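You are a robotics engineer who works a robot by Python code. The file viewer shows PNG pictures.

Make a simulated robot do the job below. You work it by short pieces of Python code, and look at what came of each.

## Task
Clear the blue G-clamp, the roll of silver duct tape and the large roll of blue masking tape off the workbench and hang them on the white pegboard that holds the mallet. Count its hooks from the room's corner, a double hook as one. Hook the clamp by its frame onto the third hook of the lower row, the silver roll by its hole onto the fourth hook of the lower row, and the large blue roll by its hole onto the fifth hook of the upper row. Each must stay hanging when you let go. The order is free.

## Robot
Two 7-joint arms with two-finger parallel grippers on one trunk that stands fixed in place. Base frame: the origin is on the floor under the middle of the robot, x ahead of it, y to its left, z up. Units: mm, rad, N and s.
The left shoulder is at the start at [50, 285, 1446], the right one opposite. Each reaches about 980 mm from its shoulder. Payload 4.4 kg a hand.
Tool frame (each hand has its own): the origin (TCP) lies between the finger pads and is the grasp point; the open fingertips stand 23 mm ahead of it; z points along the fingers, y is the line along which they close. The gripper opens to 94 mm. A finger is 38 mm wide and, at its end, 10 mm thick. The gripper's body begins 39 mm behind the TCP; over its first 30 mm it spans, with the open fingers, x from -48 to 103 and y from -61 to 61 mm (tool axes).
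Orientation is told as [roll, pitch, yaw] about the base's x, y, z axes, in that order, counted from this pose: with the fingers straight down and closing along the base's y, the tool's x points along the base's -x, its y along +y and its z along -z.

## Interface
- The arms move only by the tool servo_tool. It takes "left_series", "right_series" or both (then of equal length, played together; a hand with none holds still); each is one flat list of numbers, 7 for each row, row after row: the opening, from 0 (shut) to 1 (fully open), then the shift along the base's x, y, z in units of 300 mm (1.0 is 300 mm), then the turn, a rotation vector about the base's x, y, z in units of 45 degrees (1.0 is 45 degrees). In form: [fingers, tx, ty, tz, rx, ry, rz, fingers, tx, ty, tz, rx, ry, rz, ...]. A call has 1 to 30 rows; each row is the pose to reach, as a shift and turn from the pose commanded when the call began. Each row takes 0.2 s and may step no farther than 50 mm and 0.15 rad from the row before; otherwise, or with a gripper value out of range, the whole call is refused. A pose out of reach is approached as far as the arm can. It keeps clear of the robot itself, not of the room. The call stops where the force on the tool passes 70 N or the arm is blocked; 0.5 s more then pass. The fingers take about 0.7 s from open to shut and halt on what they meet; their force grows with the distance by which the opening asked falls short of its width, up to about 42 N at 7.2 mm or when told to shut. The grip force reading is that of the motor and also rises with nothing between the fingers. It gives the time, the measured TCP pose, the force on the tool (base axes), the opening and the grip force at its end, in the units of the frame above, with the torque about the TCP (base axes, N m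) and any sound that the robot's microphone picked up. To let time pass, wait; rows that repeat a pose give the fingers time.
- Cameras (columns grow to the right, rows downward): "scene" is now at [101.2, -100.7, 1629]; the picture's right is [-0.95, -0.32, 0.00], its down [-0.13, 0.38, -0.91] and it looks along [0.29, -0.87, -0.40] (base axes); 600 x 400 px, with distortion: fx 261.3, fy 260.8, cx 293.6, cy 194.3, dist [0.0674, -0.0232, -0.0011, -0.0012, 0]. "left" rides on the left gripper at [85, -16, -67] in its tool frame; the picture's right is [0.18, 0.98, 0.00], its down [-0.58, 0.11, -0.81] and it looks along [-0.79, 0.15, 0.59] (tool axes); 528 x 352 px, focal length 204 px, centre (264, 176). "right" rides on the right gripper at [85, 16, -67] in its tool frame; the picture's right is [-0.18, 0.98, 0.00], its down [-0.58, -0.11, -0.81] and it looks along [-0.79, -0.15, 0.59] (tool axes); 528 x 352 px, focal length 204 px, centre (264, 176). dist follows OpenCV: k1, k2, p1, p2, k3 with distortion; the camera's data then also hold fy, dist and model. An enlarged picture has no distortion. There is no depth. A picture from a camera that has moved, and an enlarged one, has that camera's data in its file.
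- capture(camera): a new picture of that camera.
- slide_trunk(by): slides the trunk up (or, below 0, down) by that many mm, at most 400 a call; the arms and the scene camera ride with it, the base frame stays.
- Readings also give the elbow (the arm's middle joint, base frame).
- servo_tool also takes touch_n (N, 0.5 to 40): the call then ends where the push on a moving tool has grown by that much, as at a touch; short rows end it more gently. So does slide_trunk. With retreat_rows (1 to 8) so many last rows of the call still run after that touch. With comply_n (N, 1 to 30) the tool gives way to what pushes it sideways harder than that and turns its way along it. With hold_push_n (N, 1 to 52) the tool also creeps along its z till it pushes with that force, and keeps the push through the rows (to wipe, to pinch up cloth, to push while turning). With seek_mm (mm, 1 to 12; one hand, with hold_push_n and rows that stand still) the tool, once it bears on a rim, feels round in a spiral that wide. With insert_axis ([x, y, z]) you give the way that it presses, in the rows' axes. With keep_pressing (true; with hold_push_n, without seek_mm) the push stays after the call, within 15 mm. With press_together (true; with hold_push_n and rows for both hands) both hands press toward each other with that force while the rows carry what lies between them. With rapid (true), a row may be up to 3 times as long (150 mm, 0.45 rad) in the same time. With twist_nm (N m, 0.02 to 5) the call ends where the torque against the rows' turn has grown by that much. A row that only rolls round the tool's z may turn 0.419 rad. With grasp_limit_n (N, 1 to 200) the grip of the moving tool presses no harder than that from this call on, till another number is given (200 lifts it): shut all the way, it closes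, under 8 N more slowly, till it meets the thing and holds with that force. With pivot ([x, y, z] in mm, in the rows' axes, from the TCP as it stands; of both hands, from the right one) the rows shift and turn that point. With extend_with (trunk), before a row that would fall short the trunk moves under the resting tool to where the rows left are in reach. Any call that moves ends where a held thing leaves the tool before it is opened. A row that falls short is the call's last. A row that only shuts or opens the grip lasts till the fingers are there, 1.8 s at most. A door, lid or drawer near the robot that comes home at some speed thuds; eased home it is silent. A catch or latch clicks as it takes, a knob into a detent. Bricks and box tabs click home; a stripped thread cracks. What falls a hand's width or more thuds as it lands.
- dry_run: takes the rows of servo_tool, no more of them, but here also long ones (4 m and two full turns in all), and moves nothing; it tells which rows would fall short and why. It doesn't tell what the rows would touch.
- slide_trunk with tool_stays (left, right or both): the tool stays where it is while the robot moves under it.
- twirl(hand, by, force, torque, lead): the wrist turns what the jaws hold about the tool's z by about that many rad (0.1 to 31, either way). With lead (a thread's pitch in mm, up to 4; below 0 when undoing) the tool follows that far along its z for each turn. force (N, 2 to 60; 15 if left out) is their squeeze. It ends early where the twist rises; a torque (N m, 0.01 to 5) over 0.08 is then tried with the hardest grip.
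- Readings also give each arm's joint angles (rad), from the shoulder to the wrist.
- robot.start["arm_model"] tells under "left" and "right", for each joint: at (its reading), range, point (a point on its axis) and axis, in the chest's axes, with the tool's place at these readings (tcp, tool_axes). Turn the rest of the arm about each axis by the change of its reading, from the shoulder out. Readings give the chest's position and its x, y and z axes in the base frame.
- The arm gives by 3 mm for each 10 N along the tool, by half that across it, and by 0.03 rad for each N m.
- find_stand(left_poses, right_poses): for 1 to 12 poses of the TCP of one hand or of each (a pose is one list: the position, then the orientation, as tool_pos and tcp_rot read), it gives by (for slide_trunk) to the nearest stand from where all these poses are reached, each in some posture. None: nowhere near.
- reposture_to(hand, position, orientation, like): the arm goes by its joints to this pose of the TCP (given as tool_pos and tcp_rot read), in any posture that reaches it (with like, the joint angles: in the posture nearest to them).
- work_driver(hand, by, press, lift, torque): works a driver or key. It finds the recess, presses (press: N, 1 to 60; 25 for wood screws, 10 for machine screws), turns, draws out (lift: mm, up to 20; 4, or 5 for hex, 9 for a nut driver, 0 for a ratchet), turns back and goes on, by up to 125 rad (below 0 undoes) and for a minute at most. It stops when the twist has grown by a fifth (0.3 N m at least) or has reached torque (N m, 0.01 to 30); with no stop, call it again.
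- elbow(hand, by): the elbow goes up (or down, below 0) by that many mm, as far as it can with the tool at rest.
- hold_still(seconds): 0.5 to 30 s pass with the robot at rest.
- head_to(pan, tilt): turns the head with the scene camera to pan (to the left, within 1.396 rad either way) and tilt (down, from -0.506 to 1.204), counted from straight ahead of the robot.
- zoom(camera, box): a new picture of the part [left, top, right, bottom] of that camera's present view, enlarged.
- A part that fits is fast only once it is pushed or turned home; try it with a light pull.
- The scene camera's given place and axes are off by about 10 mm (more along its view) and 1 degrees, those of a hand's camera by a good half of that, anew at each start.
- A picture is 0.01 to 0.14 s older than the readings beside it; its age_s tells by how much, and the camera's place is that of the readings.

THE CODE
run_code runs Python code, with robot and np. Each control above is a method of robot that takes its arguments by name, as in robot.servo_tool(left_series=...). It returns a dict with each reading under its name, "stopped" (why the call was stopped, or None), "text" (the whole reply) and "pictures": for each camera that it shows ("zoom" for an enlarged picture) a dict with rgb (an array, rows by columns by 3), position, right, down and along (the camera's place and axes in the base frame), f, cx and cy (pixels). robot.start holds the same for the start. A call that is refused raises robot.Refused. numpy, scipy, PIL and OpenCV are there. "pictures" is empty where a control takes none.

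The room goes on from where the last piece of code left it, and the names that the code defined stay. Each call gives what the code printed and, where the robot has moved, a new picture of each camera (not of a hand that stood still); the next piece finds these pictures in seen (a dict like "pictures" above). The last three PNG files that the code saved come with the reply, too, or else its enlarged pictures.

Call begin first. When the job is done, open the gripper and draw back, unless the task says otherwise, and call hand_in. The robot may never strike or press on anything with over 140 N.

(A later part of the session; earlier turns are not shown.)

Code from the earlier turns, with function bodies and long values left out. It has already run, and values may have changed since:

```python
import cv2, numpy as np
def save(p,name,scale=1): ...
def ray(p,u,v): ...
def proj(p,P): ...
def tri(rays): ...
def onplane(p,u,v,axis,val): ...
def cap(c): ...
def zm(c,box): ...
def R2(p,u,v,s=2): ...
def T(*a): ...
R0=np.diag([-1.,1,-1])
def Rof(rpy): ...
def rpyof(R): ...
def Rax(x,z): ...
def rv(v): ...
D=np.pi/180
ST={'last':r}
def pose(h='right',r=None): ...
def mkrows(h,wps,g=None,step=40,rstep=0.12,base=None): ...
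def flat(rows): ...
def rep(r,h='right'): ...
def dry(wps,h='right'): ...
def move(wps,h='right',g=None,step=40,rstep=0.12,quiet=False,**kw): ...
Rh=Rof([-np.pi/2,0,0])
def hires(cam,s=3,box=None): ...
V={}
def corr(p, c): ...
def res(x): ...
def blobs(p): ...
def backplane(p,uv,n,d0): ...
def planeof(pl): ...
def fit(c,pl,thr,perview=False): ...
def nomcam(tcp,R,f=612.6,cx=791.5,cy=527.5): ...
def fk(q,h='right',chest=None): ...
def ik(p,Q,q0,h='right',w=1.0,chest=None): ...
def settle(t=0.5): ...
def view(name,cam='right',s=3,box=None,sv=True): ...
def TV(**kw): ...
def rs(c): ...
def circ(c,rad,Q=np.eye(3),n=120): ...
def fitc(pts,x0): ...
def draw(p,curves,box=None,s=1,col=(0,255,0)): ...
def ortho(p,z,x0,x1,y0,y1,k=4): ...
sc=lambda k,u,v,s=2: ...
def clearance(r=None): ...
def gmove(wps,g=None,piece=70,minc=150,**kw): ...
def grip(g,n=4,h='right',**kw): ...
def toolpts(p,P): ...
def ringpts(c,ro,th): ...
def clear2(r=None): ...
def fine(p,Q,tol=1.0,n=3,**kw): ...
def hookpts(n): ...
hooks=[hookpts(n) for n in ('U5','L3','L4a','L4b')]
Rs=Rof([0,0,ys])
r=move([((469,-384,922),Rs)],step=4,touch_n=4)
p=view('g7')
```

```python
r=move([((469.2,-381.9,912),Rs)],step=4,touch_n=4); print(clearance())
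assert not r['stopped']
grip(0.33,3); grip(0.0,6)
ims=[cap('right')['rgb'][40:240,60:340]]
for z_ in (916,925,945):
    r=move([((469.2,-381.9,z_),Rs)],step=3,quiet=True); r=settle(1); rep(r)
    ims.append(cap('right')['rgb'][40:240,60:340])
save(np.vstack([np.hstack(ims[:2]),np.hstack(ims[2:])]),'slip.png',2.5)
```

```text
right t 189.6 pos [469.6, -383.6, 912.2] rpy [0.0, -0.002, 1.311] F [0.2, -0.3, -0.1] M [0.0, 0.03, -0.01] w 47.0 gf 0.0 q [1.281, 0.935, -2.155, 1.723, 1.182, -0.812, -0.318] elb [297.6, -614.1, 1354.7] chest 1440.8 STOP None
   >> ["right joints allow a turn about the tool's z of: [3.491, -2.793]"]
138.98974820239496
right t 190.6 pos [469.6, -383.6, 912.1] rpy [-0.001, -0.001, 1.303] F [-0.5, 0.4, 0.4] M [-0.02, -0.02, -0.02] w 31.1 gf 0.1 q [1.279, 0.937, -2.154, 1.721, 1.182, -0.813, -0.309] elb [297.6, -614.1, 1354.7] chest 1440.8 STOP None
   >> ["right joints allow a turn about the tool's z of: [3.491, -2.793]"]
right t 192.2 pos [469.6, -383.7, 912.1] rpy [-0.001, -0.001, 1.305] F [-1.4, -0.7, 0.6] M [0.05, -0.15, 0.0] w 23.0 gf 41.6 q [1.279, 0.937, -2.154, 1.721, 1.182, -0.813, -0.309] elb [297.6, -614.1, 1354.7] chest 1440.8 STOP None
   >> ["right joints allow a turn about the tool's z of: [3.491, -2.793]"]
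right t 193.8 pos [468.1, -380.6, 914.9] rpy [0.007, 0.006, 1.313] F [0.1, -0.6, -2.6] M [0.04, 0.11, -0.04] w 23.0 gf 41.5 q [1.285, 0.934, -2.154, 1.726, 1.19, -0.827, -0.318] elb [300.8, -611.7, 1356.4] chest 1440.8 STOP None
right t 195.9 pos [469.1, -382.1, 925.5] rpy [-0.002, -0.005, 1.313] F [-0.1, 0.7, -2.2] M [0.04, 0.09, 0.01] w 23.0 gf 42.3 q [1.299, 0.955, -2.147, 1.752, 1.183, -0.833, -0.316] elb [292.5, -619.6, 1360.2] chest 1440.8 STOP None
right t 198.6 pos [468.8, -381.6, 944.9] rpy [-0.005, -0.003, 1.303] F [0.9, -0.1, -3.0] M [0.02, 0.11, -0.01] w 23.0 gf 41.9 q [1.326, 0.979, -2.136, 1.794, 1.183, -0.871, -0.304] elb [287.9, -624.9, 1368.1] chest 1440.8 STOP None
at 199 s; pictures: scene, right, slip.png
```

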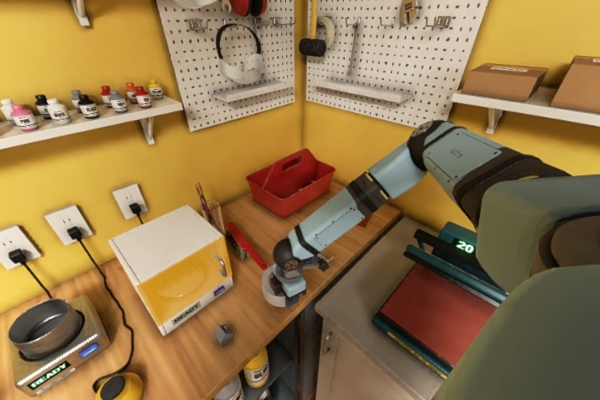

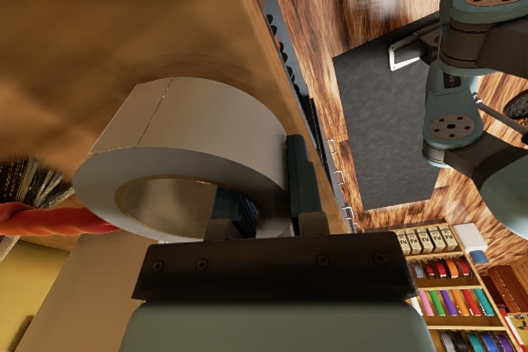

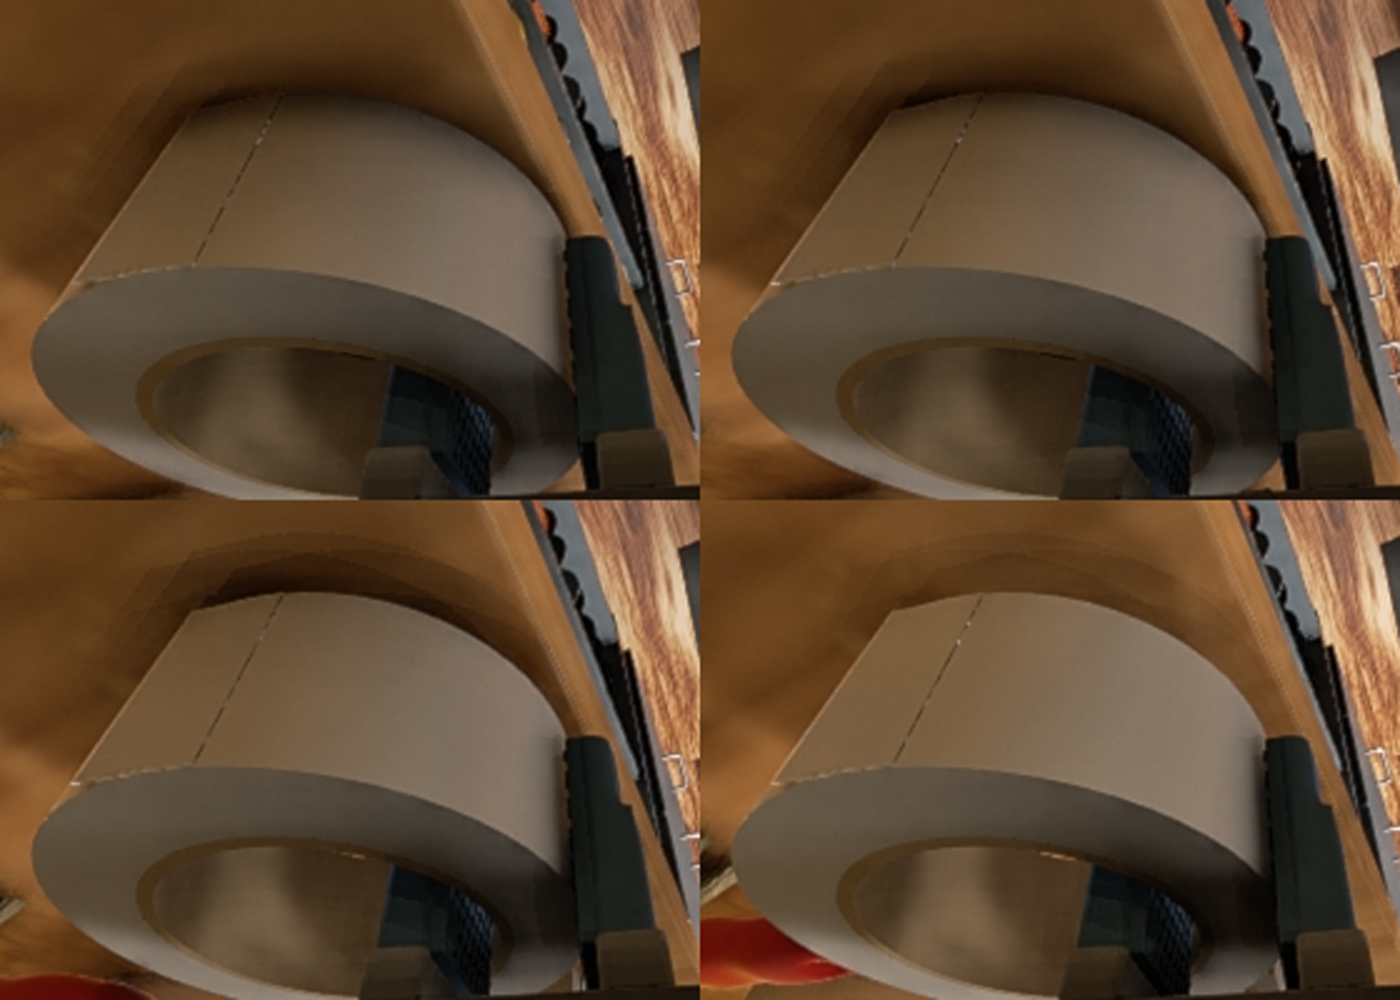

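```python
ims=[]
r=move([((469,-390,1020),Rs)],step=8); ims.append(cap('right')['rgb'][40:240,60:340])
gmove([((500,-480,1120),Rof([0,0,0.6]))],step=15,rstep=0.08,minc=140); ims.append(cap('right')['rgb'][40:240,60:340])
gmove([((570,-640,1200),Rof([-0.3,0,0]))],step=15,rstep=0.08,minc=140); ims.append(cap('right')['rgb'][40:240,60:340])
gmove([((570,-760,1350),Rof([-1.1,0,0]))],step=15,rstep=0.08,minc=140); ims.append(cap('right')['rgb'][40:240,60:340])
save(np.vstack([np.hstack(ims[:2]),np.hstack(ims[2:])]),'slip.png',2.5)
```

```text
right t 201.0 pos [468.4, -391.7, 1021.3] rpy [0.005, 0.007, 1.311] F [-0.5, -0.8, -1.7] M [0.04, 0.11, -0.01] w 23.0 gf 42.4 q [1.461, 1.084, -2.121, 1.918, 1.265, -0.998, -0.37] elb [258.0, -646.4, 1407.3] chest 1441.2 STOP None
   >> ["right joints allow a turn about the tool's z of: [3.316, -2.618]"]
   [487.0, -436.8, 1071.1] elb [226.0, -668.2, 1430.8] clear 187 w 23.0
   [496.8, -477.8, 1119.3] elb [188.0, -680.0, 1438.1] clear 203 w 23.0
right t 205.1 pos [496.8, -477.8, 1119.2] rpy [0.003, -0.004, 0.601] F [0.2, 0.4, -3.7] M [0.12, 0.07, 0.03] w 23.0 gf 42.2 q [1.62, 1.274, -2.033, 1.892, 1.449, -1.168, 0.038] elb [188.0, -680.0, 1438.1] chest 1441.3 STOP None
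   [522.1, -530.0, 1148.2] elb [179.3, -685.9, 1444.3] clear 219 w 23.0
   [546.0, -587.3, 1169.3] elb [183.3, -686.0, 1451.0] clear 237 w 23.0
   [572.2, -640.9, 1201.5] elb [191.7, -681.2, 1455.9] clear 258 w 23.0
right t 210.1 pos [572.1, -640.9, 1201.2] rpy [-0.3, -0.007, 0.001] F [-0.1, 1.0, -2.6] M [0.09, 0.01, 0.03] w 23.0 gf 42.0 q [1.707, 1.271, -1.953, 1.564, 1.319, -1.407, 0.34] elb [191.7, -681.2, 1455.9] chest 1443.3 STOP None
   [571.8, -678.5, 1249.9] elb [188.5, -680.0, 1468.3] clear 277 w 23.0
   [567.7, -723.1, 1301.2] elb [179.0, -683.4, 1474.9] clear 290 w 23.0
   [569.9, -759.4, 1349.4] elb [179.6, -679.4, 1481.6] clear 296 w 23.0
right t 214.8 pos [570.4, -759.4, 1349.2] rpy [-1.102, 0.0, -0.002] F [-0.7, 0.2, -1.5] M [0.07, 0.01, 0.01] w 23.0 gf 42.1 q [1.936, 1.283, -2.079, 1.538, 0.611, -1.698, 0.241] elb [182.2, -682.6, 1482.7] chest 1442.6 STOP None
at 215 s; pictures: scene, right, slip.png
```

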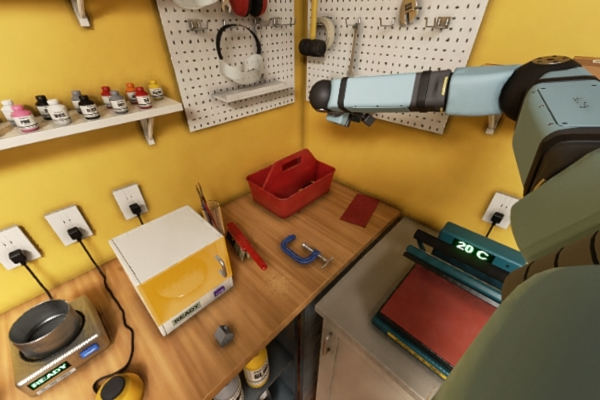

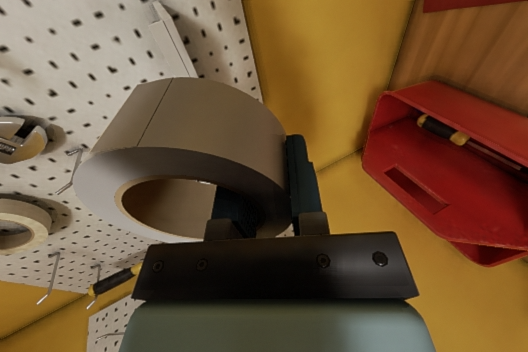

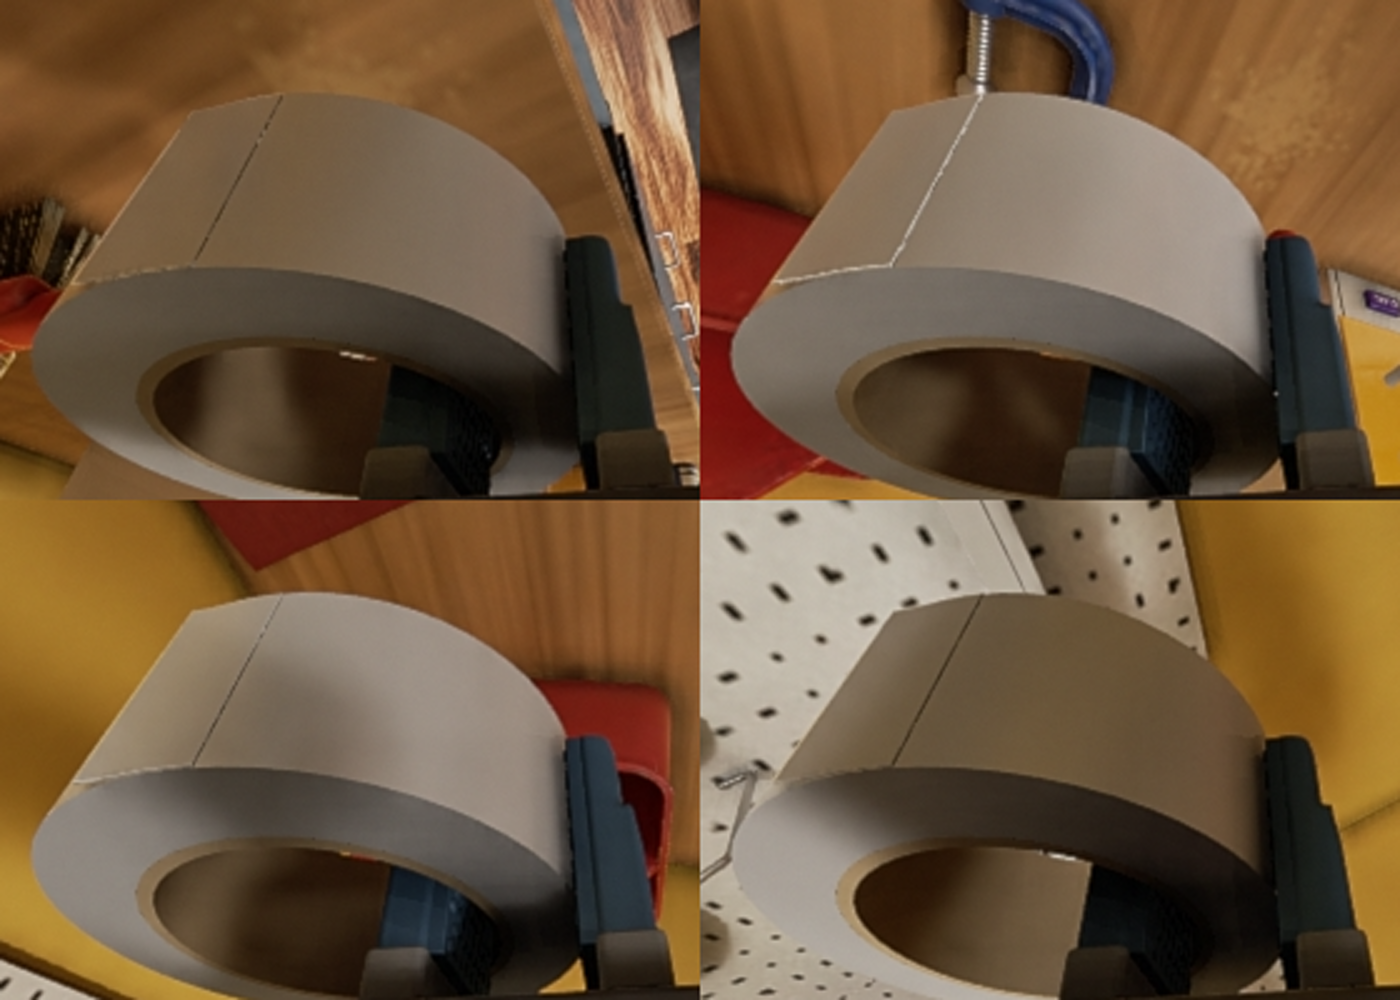

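```python
robot.head_to(pan=-1.05,tilt=0.15)
Rv=Rh@rv([0,0,20*D])
def tcpS(face_y,cz,cx=484.6): return np.array([cx,face_y,cz])-Rv@np.array([0,-45,-16.])
print(Rv@[100,15,-66],tcpS(-860,1546))
gmove([(tcpS(-800,1546),Rv)],step=15,rstep=0.08); print(clear2())
fine(tcpS(-850,1546),Rv,step=15)
p=view('s0'); save(draw(p,hooks+[toolpts(p,c_) for c_ in ringpts([0,-45,-16],57.5,48)[:4]]),'s0.png')
```

```text
[-88.839  66.    -48.297] [ 499.991 -876.    1503.714]
   [547.5, -777.5, 1401.5] elb [150.4, -690.9, 1481.1] clear 295 w 23.0
   [521.5, -798.4, 1452.3] elb [124.3, -699.3, 1475.6] clear 289 w 23.0
   [500.4, -816.6, 1504.5] elb [103.7, -700.4, 1464.4] clear 283 w 23.0
right t 220.3 pos [500.4, -816.7, 1504.5] rpy [-1.576, -0.347, 0.003] F [-0.1, 0.8, -2.2] M [0.02, -0.06, 0.0] w 23.0 gf 41.6 q [2.091, 1.475, -1.993, 1.653, 0.035, -1.738, 0.255] elb [104.5, -702.5, 1464.7] chest 1443.7 STOP None
138
right t 224.6 pos [499.6, -864.5, 1505.2] rpy [-1.573, -0.351, 0.003] F [-0.2, 0.4, -1.7] M [0.01, -0.04, 0.0] w 23.0 gf 41.1 q [2.066, 1.485, -1.963, 1.541, 0.031, -1.618, 0.246] elb [98.1, -702.5, 1459.6] chest 1443.7 STOP None
clear 282 137
at 225 s; pictures: scene, right, s0.png
```

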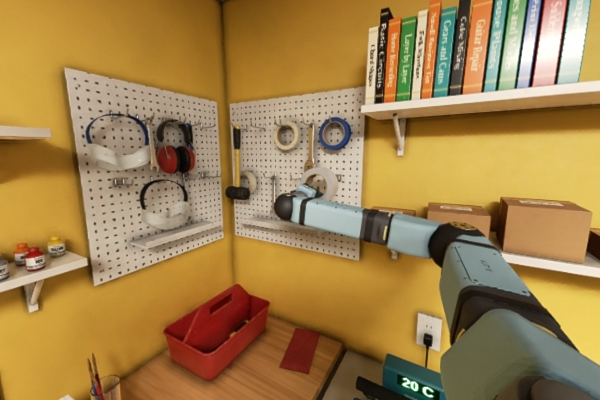

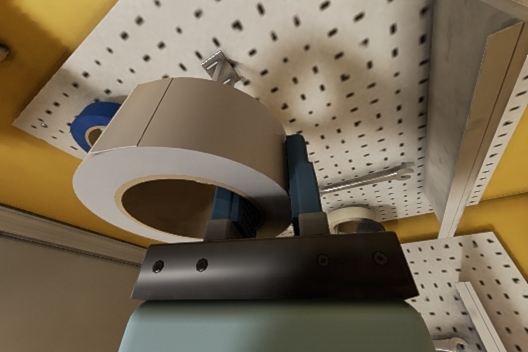

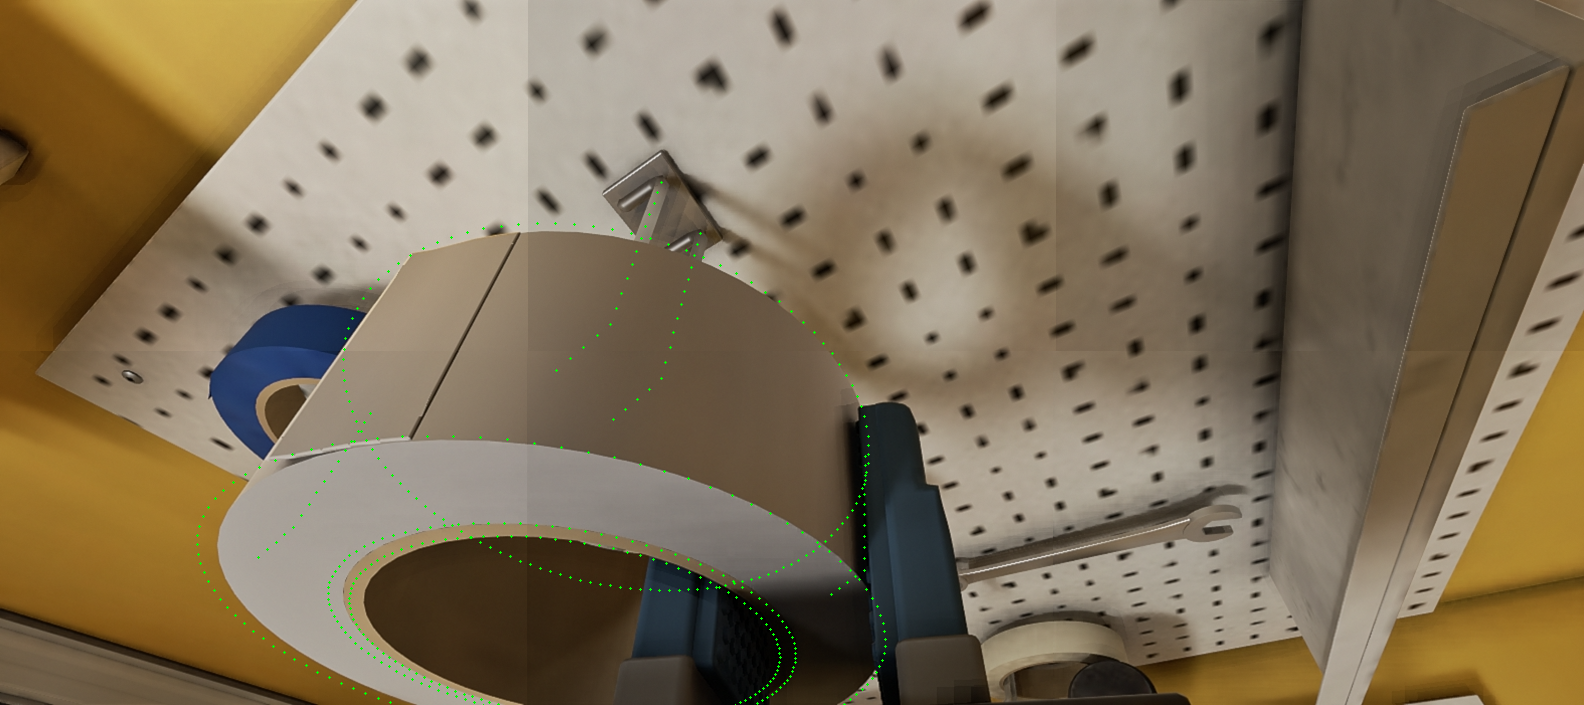

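```python
def tcpS(face_y,cz,cx=484.6): return np.array([cx,face_y,cz])-Rv@np.array([-1,-44,-15.])
r=move([(tcpS(-875,1546),Rv),(tcpS(-951,1546),Rv)],step=5,touch_n=4); print(clear2())
p=view('s1'); save(draw(p,hooks),'s1.png')
```

```text
right t 230.0 pos [499.4, -965.5, 1504.1] rpy [-1.573, -0.351, 0.003] F [0.6, -0.4, -2.3] M [-0.01, -0.03, 0.0] w 23.0 gf 41.7 q [2.086, 1.449, -2.009, 1.248, 0.051, -1.358, 0.258] elb [114.9, -701.4, 1467.5] chest 1441.5 STOP None
   >> ["right joints allow a turn about the tool's z of: [2.793, -3.316]"]
77
at 231 s; pictures: scene, right, s1.png
```

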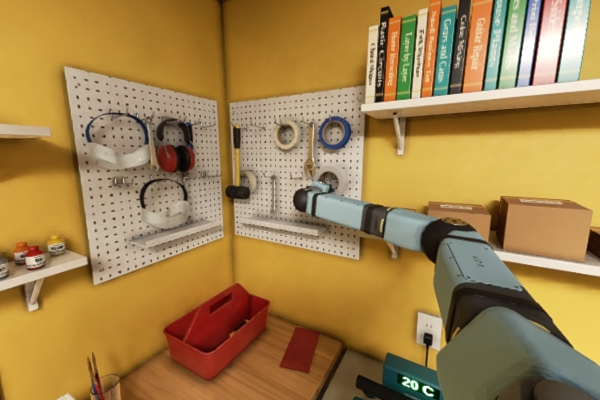

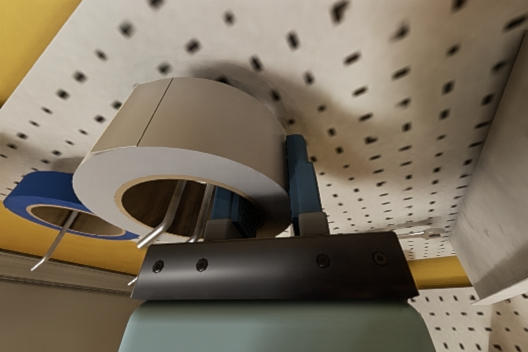

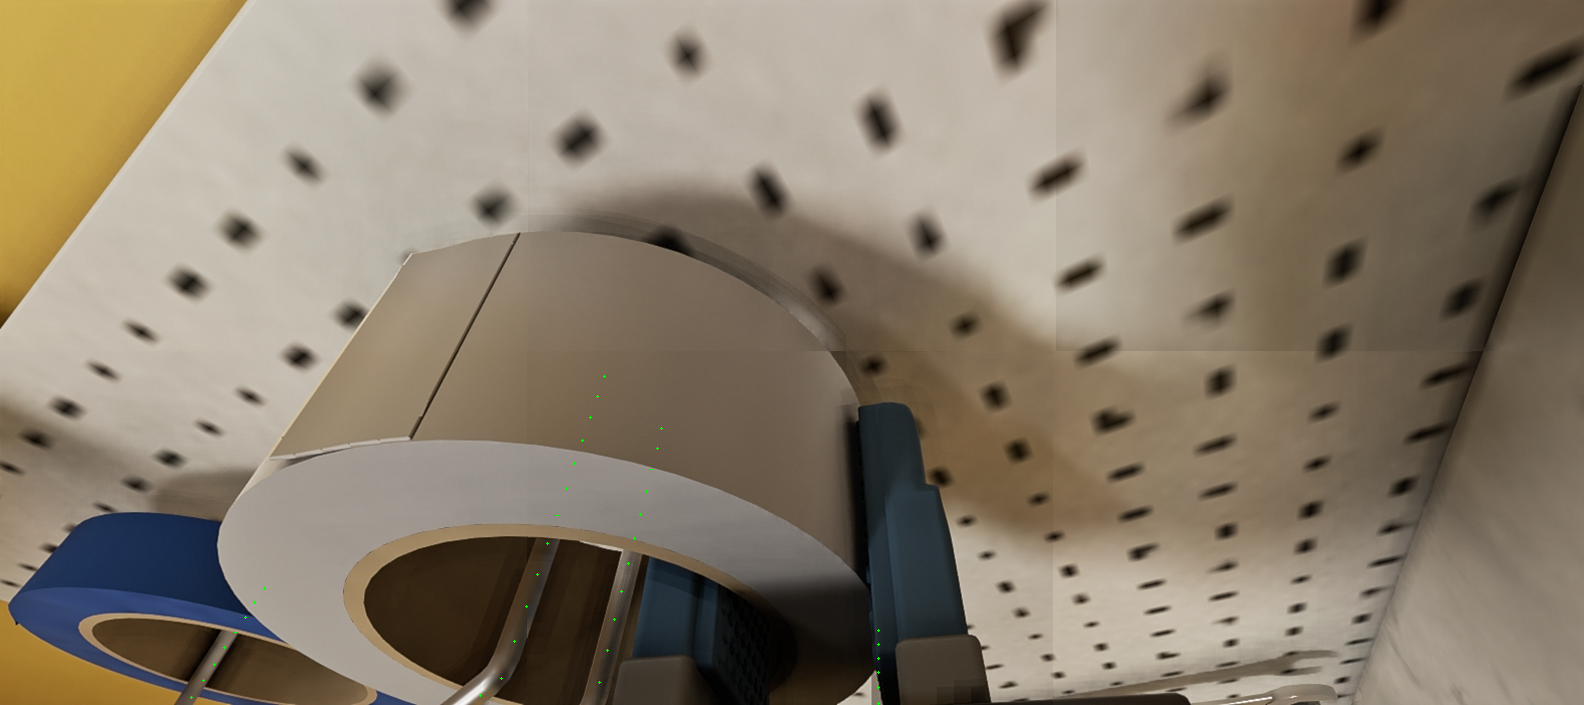

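```python
r=robot.elbow(hand='right',by=60); ST['last']=r; rep(r); print(clear2())
r=move([(tcpS(-952,1528),Rv),(tcpS(-961,1527),Rv)],step=4,touch_n=4); print(clear2())
if not r['stopped']:
    r=move([(tcpS(-961,1512),Rv)],step=1.5,touch_n=3)
r=settle(1);rep(r); print(pose()[0]+pose()[1]@[-1,-44,-15],clear2())
p=view('s2'); save(draw(p,hooks),'s2.png')
```

```text
right t 231.8 pos [499.6, -965.7, 1504.3] rpy [-1.573, -0.351, 0.003] F [-0.7, 0.8, -2.7] M [0.01, -0.05, -0.01] w 23.0 gf 41.8 q [2.461, 1.403, -2.478, 1.246, 0.133, -1.351, 0.332] elb [113.8, -699.8, 1494.4] chest 1441.3 STOP None
   >> ['right hand out of reach, approached as far as the arm can: row 1']
81
right t 233.9 pos [499.2, -977.3, 1484.7] rpy [-1.562, -0.347, -0.001] F [0.1, -0.3, -2.2] M [0.03, 0.01, 0.01] w 23.0 gf 41.6 q [2.251, 1.429, -2.257, 1.215, 0.099, -1.325, 0.323] elb [111.5, -697.4, 1475.9] chest 1438.9 STOP None
   >> ["right joints allow a turn about the tool's z of: [2.618, -3.316]"]
68
right t 236.0 pos [498.4, -976.7, 1476.8] rpy [-1.569, -0.344, -0.007] F [0.2, 0.2, -2.4] M [0.01, -0.04, 0.01] w 23.0 gf 42.3 q [2.169, 1.44, -2.178, 1.22, 0.079, -1.337, 0.332] elb [113.8, -700.8, 1470.4] chest 1440.0 STOP stopped in row 8 (right hand): the force on the tool changed by as much as was asked; the commanded pose now lies on the row's line, as far along as the tool got
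   >> ["right joints allow a turn about the tool's z of: [2.618, -3.316]", "stopped in row 8 (right hand): the force on the tool changed by as much as was asked; the commanded pose now lies on the row's line, as far along as the tool got"]
right t 237.0 pos [498.7, -974.7, 1477.0] rpy [-1.569, -0.344, -0.007] F [-1.1, -0.1, -0.6] M [0.09, -0.08, -0.02] w 23.0 gf 42.2 q [2.166, 1.436, -2.178, 1.22, 0.08, -1.337, 0.333] elb [113.6, -700.0, 1472.4] chest 1440.1 STOP None
[ 484.898 -959.682 1518.785] 69
at 237 s; pictures: scene, right, s2.png
```

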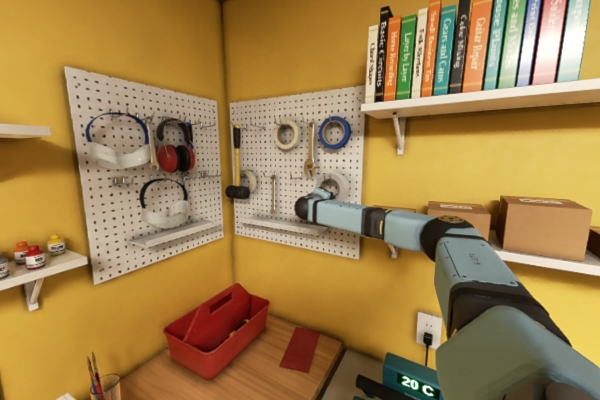

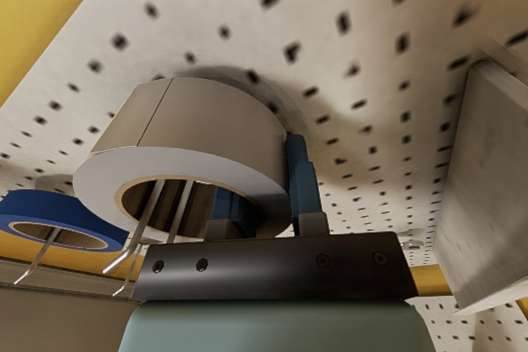

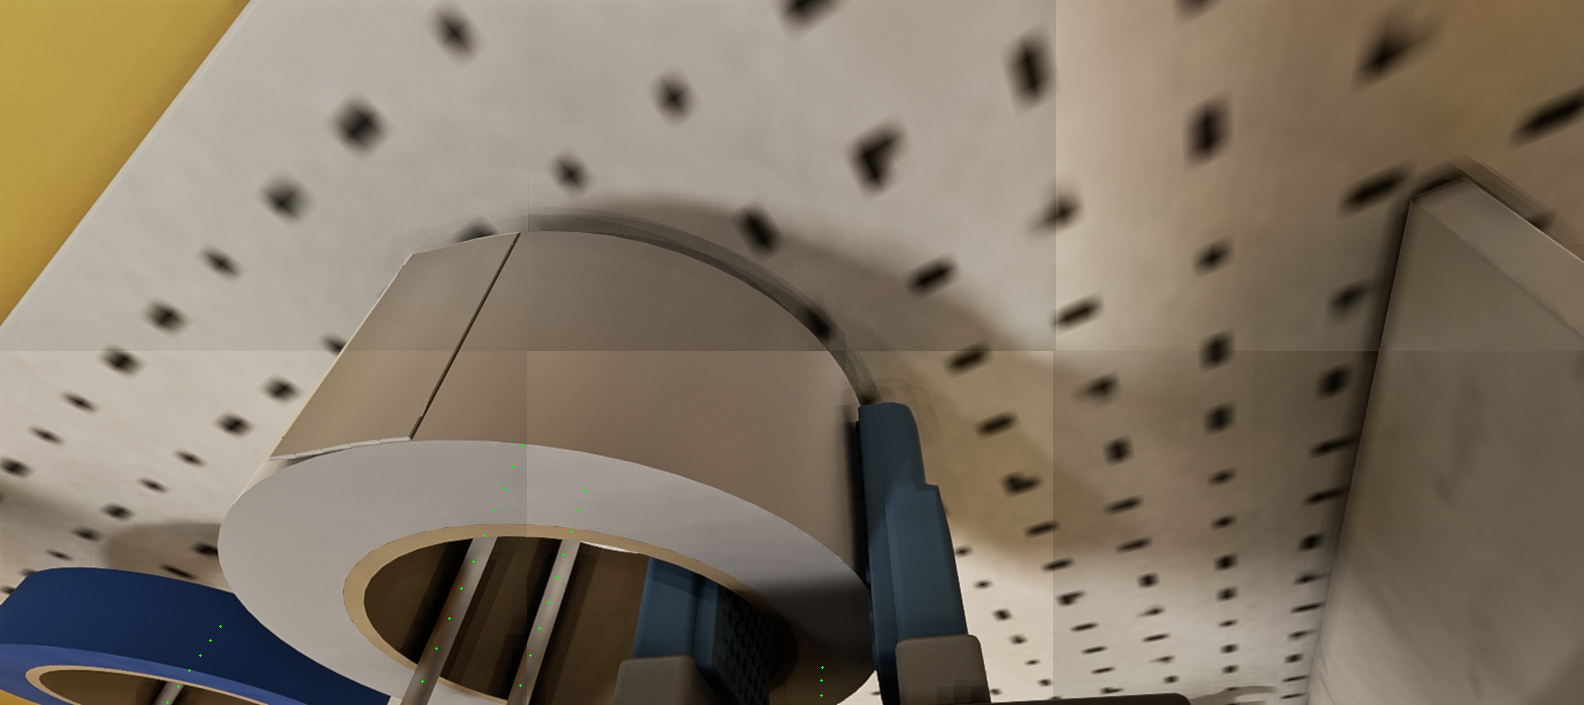

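```python
grip(0.30,4); grip(0.48,4)
p0,_=pose()
r=move([(p0+[0,60,0],Rv)],step=6,touch_n=3)
if not r['stopped']: r=move([((510,-800,1490),Rv)],step=25)
settle(2); view('s3');
```

```text
right t 238.4 pos [498.9, -974.9, 1476.5] rpy [-1.567, -0.347, -0.006] F [0.3, -1.5, -0.4] M [0.04, 0.03, 0.0] w 27.9 gf 0.8 q [2.166, 1.438, -2.178, 1.22, 0.08, -1.337, 0.333] elb [113.6, -700.0, 1472.4] chest 1440.0 STOP None
   >> ["right joints allow a turn about the tool's z of: [2.618, -3.316]"]
right t 239.6 pos [498.9, -974.6, 1477.0] rpy [-1.569, -0.345, -0.009] F [0.6, -0.2, 0.7] M [-0.02, -0.01, -0.02] w 44.8 gf 0.0 q [2.166, 1.436, -2.176, 1.218, 0.08, -1.337, 0.333] elb [113.6, -700.0, 1472.4] chest 1439.6 STOP None
   >> ["right joints allow a turn about the tool's z of: [2.618, -3.316]"]
right t 242.5 pos [499.1, -916.8, 1476.8] rpy [-1.577, -0.351, 0.006] F [0.1, 0.0, 0.3] M [0.0, 0.01, 0.03] w 44.8 gf 0.0 q [2.161, 1.482, -2.131, 1.412, 0.044, -1.485, 0.316] elb [101.4, -702.2, 1459.5] chest 1439.5 STOP None
   >> ["right joints allow a turn about the tool's z of: [2.618, -3.316]"]
right t 244.0 pos [507.9, -798.2, 1492.2] rpy [-1.567, -0.348, -0.005] F [0.2, -0.1, 0.5] M [-0.01, 0.02, 0.02] w 44.8 gf 0.1 q [2.119, 1.447, -2.049, 1.674, 0.061, -1.787, 0.288] elb [112.5, -698.9, 1468.6] chest 1439.5 STOP None
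   >> ["right joints allow a turn about the tool's z of: [2.618, -3.316]"]
at 247 s; pictures: scene, right, s3.png
```

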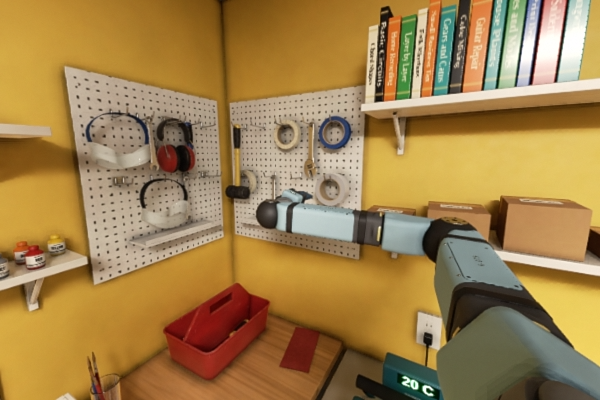

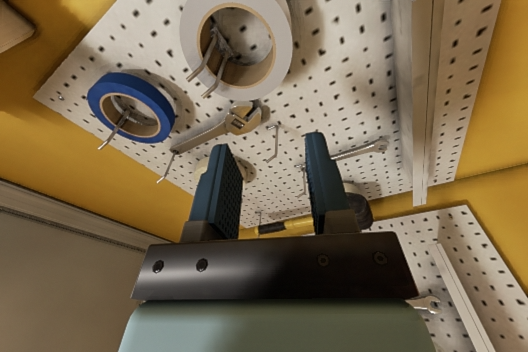

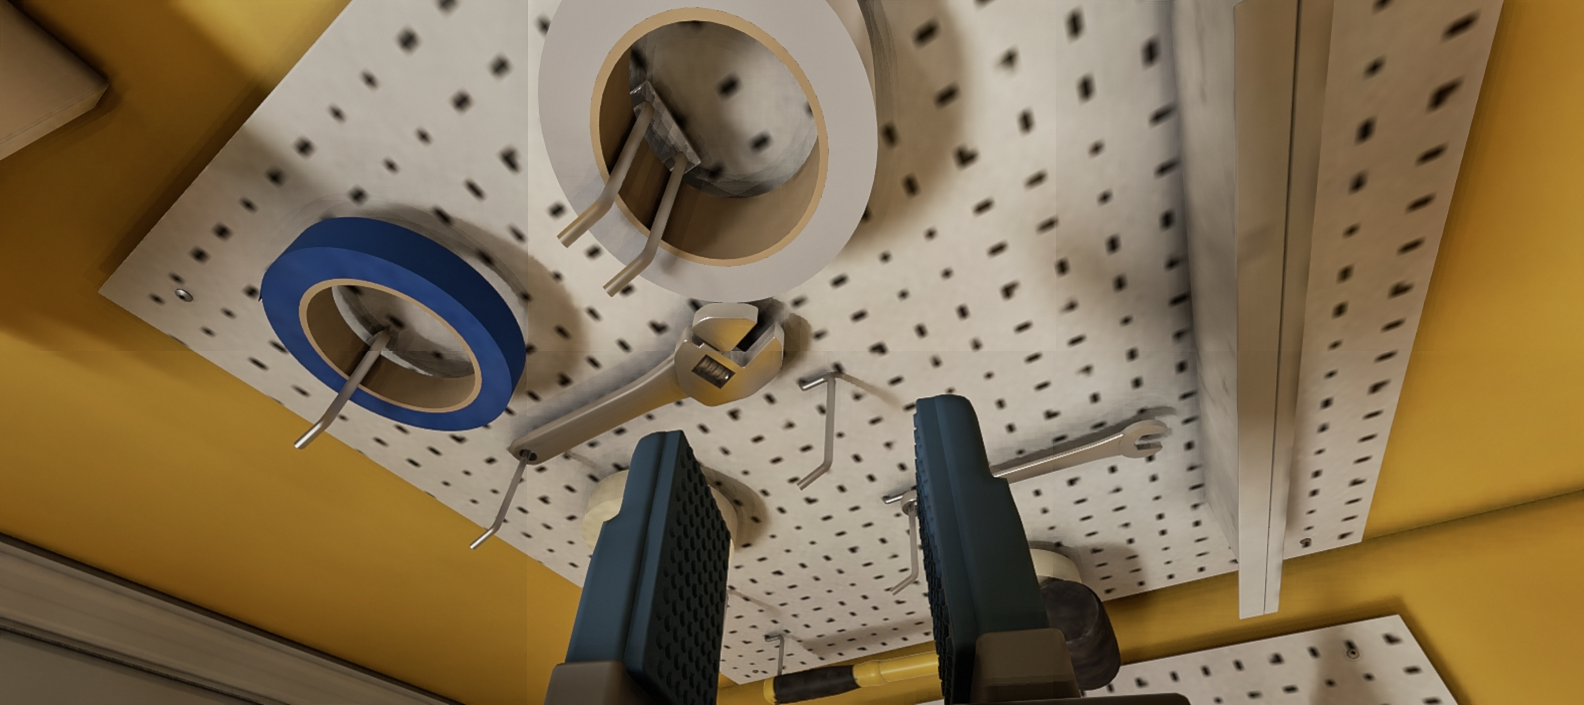

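```python
robot.head_to(pan=-0.8,tilt=0.6)
gmove([((580,-720,1350),Rof([-0.9,0,0])),((600,-560,1180),R0),((590,-535,1020),R0)],g=0.41,piece=70,minc=150)
p=view('c0')
gmove([((603,-525,960),R0)],minc=150)
p=view('c1')
save(np.hstack([ortho(V[v],890,470,720,-620,-490) for v in ['c0','c1','g0']]),'o2.png')
```

```text
[531.6, -769.8, 1443.6] elb [136.6, -694.7, 1474.5] clear 289 w 38.6
   [558.9, -747.8, 1396.9] elb [165.1, -687.4, 1481.8] clear 295 w 38.6
   [578.5, -722.2, 1348.1] elb [187.4, -679.3, 1485.1] clear 297 w 38.6
   [581.0, -680.9, 1305.9] elb [195.7, -680.7, 1478.5] clear 291 w 38.6
   [590.4, -641.0, 1265.2] elb [209.2, -669.7, 1472.8] clear 289 w 38.6
   [593.6, -601.5, 1225.3] elb [212.6, -671.0, 1460.2] clear 273 w 38.6
   [601.8, -561.4, 1176.9] elb [231.5, -664.4, 1446.5] clear 254 w 38.6
   [598.7, -552.3, 1122.7] elb [241.5, -659.5, 1424.6] clear 229 w 38.6
   [592.9, -542.9, 1073.0] elb [254.3, -652.5, 1412.2] clear 207 w 38.6
   [589.7, -534.5, 1019.5] elb [264.6, -643.7, 1392.7] clear 184 w 38.6
right t 258.1 pos [589.7, -534.4, 1019.9] rpy [0.001, -0.002, -0.001] F [0.2, -0.1, -0.9] M [-0.02, -0.01, -0.02] w 38.6 gf 0.0 q [1.4, 1.063, -1.967, 1.426, 1.56, -1.018, 0.384] elb [264.6, -643.7, 1392.7] chest 1436.2 STOP None
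   [604.3, -525.2, 960.4] elb [293.7, -616.5, 1362.1] clear 168 w 38.6
right t 259.9 pos [604.4, -525.2, 960.5] rpy [-0.001, 0.001, -0.001] F [0.3, 0.0, -1.0] M [0.01, -0.02, 0.01] w 38.6 gf 0.0 q [1.29, 0.956, -1.962, 1.281, 1.585, -0.93, 0.353] elb [293.7, -616.5, 1362.1] chest 1440.5 STOP None
at 260 s; pictures: scene, right, c0.png, c1.png, o2.png
```

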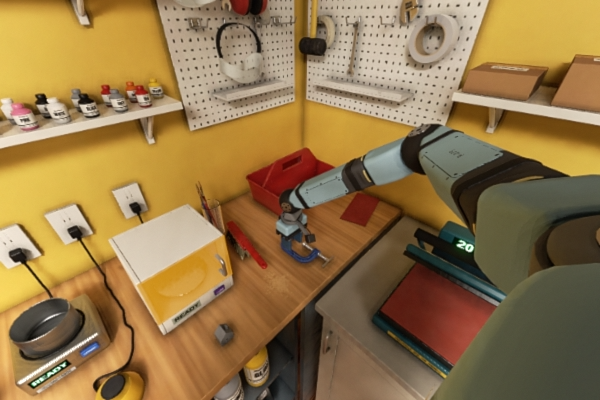

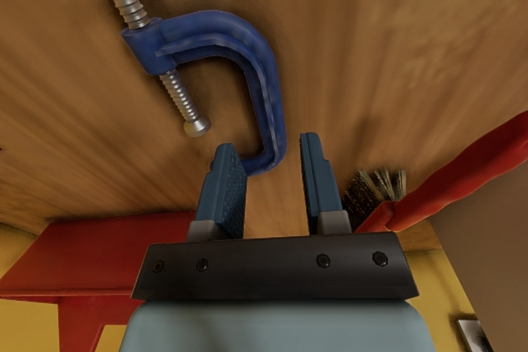

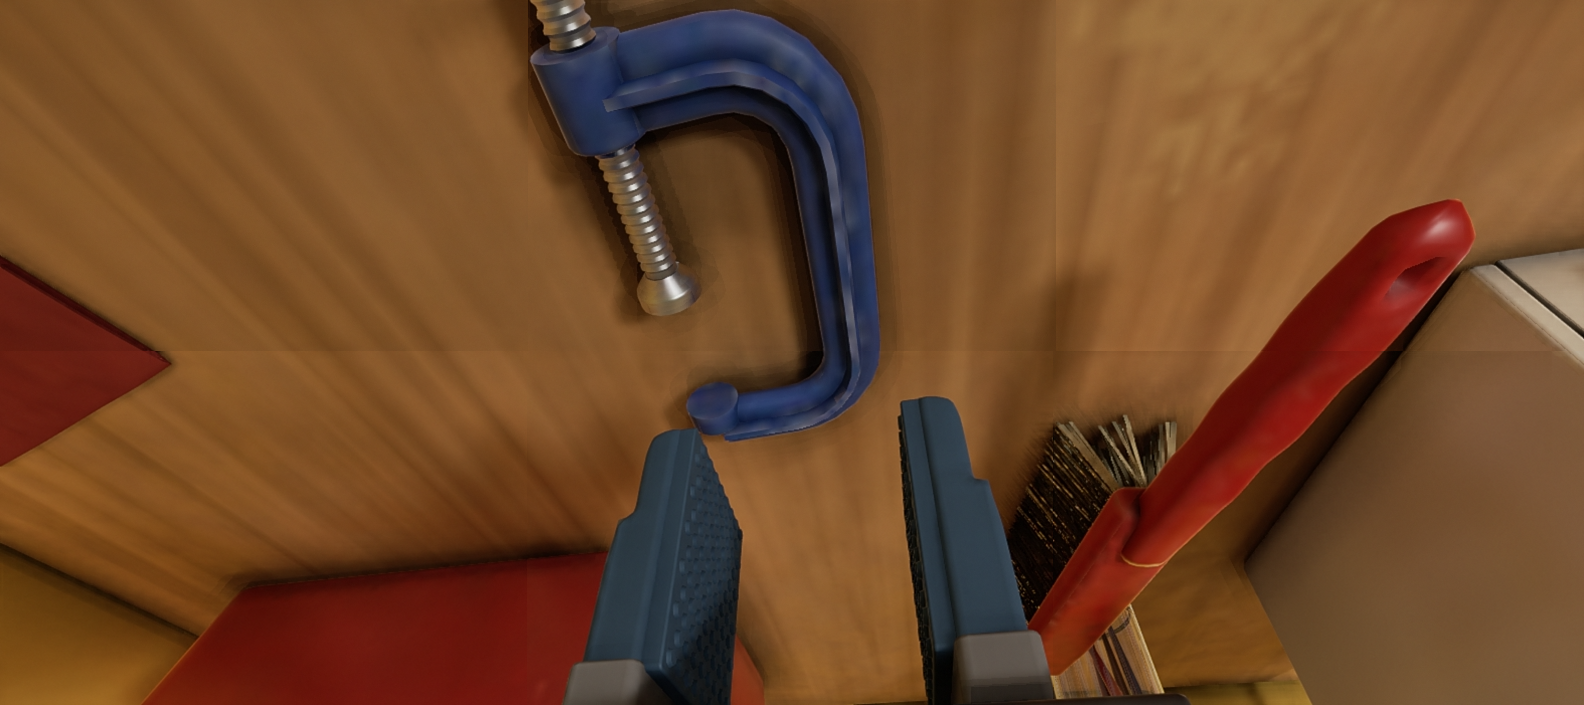

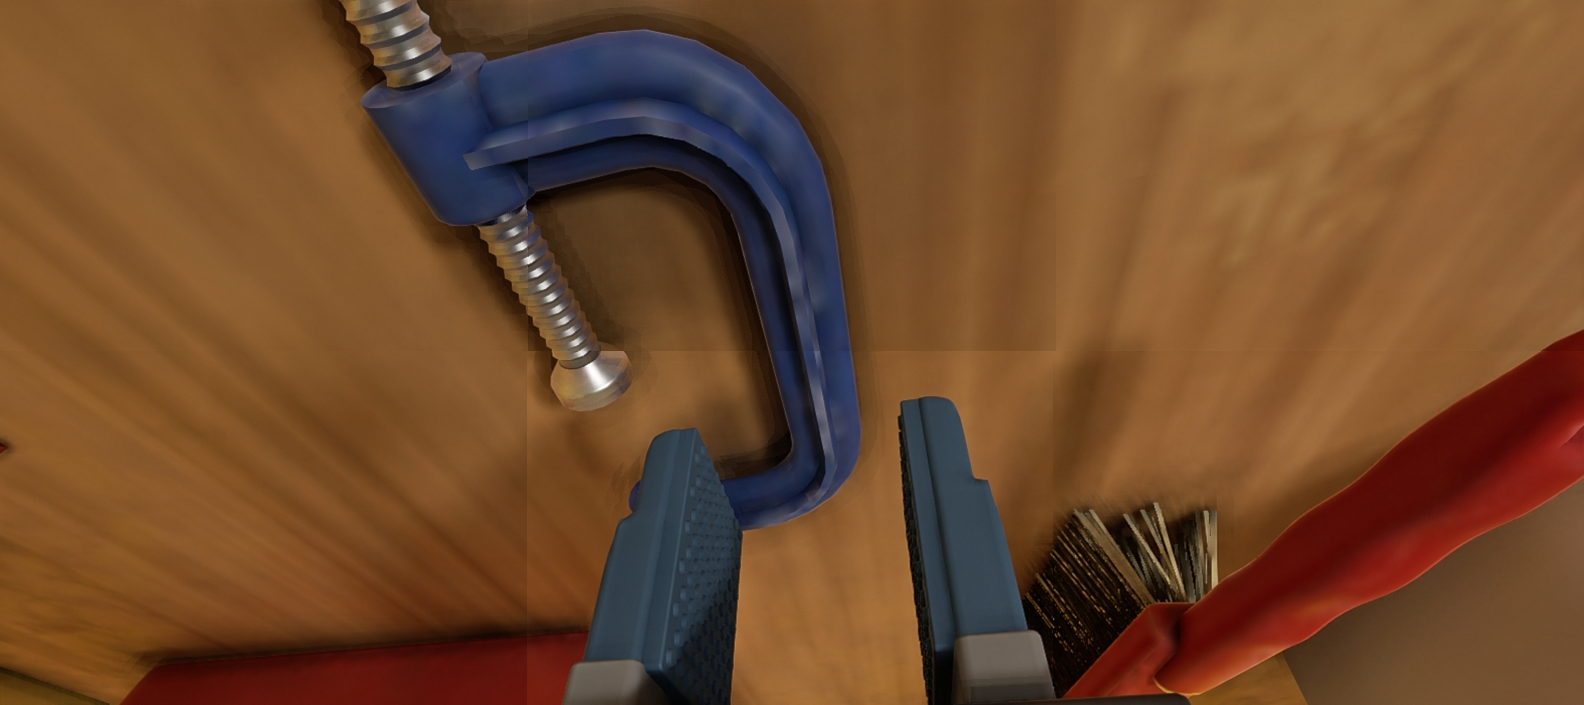

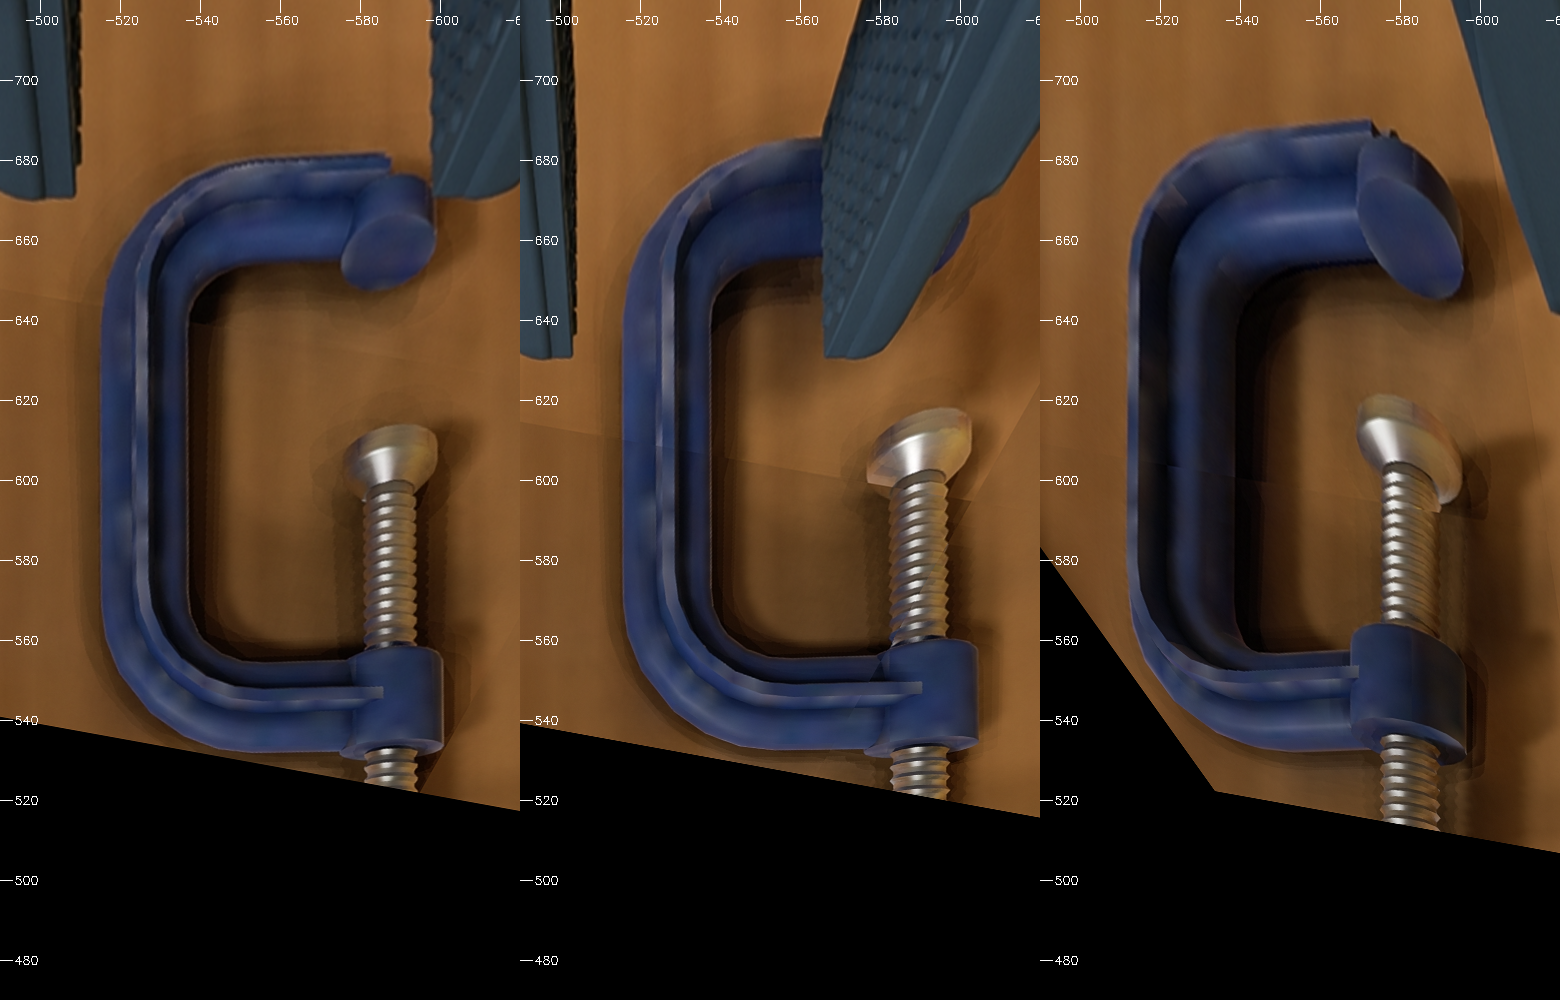

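```python
r=move([((603,-526,925),R0)],step=8,quiet=True)
r=move([((603,-526,905),R0)],step=3,touch_n=4); print(clearance())
def ft(n=4,t=2):
    F=[];M=[]
    for i in range(n):
        r=settle(t);F.append(r['right_contact_force']);M.append(r['right_moment'])
    return np.mean(F,0),np.mean(M,0)
print(ft())
grip(0.3,3); grip(0.0,6)
p0,_=pose()
ims=[cap('right')['rgb'][40:240,100:380]]
for dz in (4,12,35):
    r=move([(p0+[0,0,dz],R0)],step=2.5,quiet=True); r=settle(1); rep(r)
    ims.append(cap('right')['rgb'][40:240,100:380])
save(np.vstack([np.hstack(ims[:2]),np.hstack(ims[2:])]),'slip.png',2.5)
F,M=ft(6); print(F,M)
```

```text
right t 263.7 pos [601.8, -525.7, 903.3] rpy [-0.001, 0.002, -0.001] F [0.0, -0.4, 0.2] M [0.01, 0.01, -0.01] w 38.6 gf 0.0 q [1.189, 0.878, -1.958, 1.152, 1.616, -0.852, 0.305] elb [308.3, -596.7, 1330.7] chest 1441.3 STOP None
   >> ["right joints allow a turn about the tool's z of: [2.618, -3.316]"]
146.91007506352378
(array([-0.375,  0.45 ,  0.075]), array([0.002, 0.003, 0.01 ]))
right t 272.7 pos [601.9, -525.8, 903.4] rpy [-0.001, 0.001, -0.001] F [0.2, -0.4, 0.2] M [0.01, 0.03, 0.0] w 27.7 gf 0.0 q [1.19, 0.878, -1.958, 1.152, 1.616, -0.852, 0.305] elb [308.3, -596.7, 1330.7] chest 1441.3 STOP None
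   >> ["right joints allow a turn about the tool's z of: [2.618, -3.316]"]
right t 274.3 pos [601.8, -525.8, 903.5] rpy [-0.001, 0.001, -0.001] F [-0.1, -1.0, 1.0] M [0.16, -0.2, 0.03] w 21.2 gf 42.0 q [1.19, 0.88, -1.958, 1.152, 1.616, -0.852, 0.305] elb [312.1, -596.0, 1328.4] chest 1441.3 STOP None
   >> ["right joints allow a turn about the tool's z of: [2.618, -3.316]"]
right t 276.2 pos [601.9, -523.3, 906.6] rpy [0.006, 0.0, 0.001] F [-0.1, 0.4, -4.5] M [0.12, -0.09, -0.01] w 21.2 gf 42.1 q [1.192, 0.883, -1.955, 1.161, 1.614, -0.852, 0.307] elb [309.9, -598.7, 1327.7] chest 1441.3 STOP None
right t 278.3 pos [603.0, -528.6, 916.8] rpy [-0.003, -0.004, -0.002] F [0.8, -0.3, -4.4] M [0.16, -0.11, 0.03] w 21.2 gf 42.2 q [1.21, 0.902, -1.955, 1.187, 1.597, -0.866, 0.321] elb [305.4, -601.4, 1338.0] chest 1441.3 STOP None
right t 281.4 pos [601.8, -525.5, 937.3] rpy [-0.003, 0.001, 0.0] F [0.2, -0.2, -4.5] M [0.14, -0.09, -0.04] w 21.2 gf 41.6 q [1.25, 0.93, -1.965, 1.241, 1.587, -0.895, 0.346] elb [300.2, -611.1, 1348.4] chest 1442.6 STOP None
[-0.133 -0.167 -4.767] [ 0.143 -0.065 -0.008]
at 293 s; pictures: scene, right, slip.png
```

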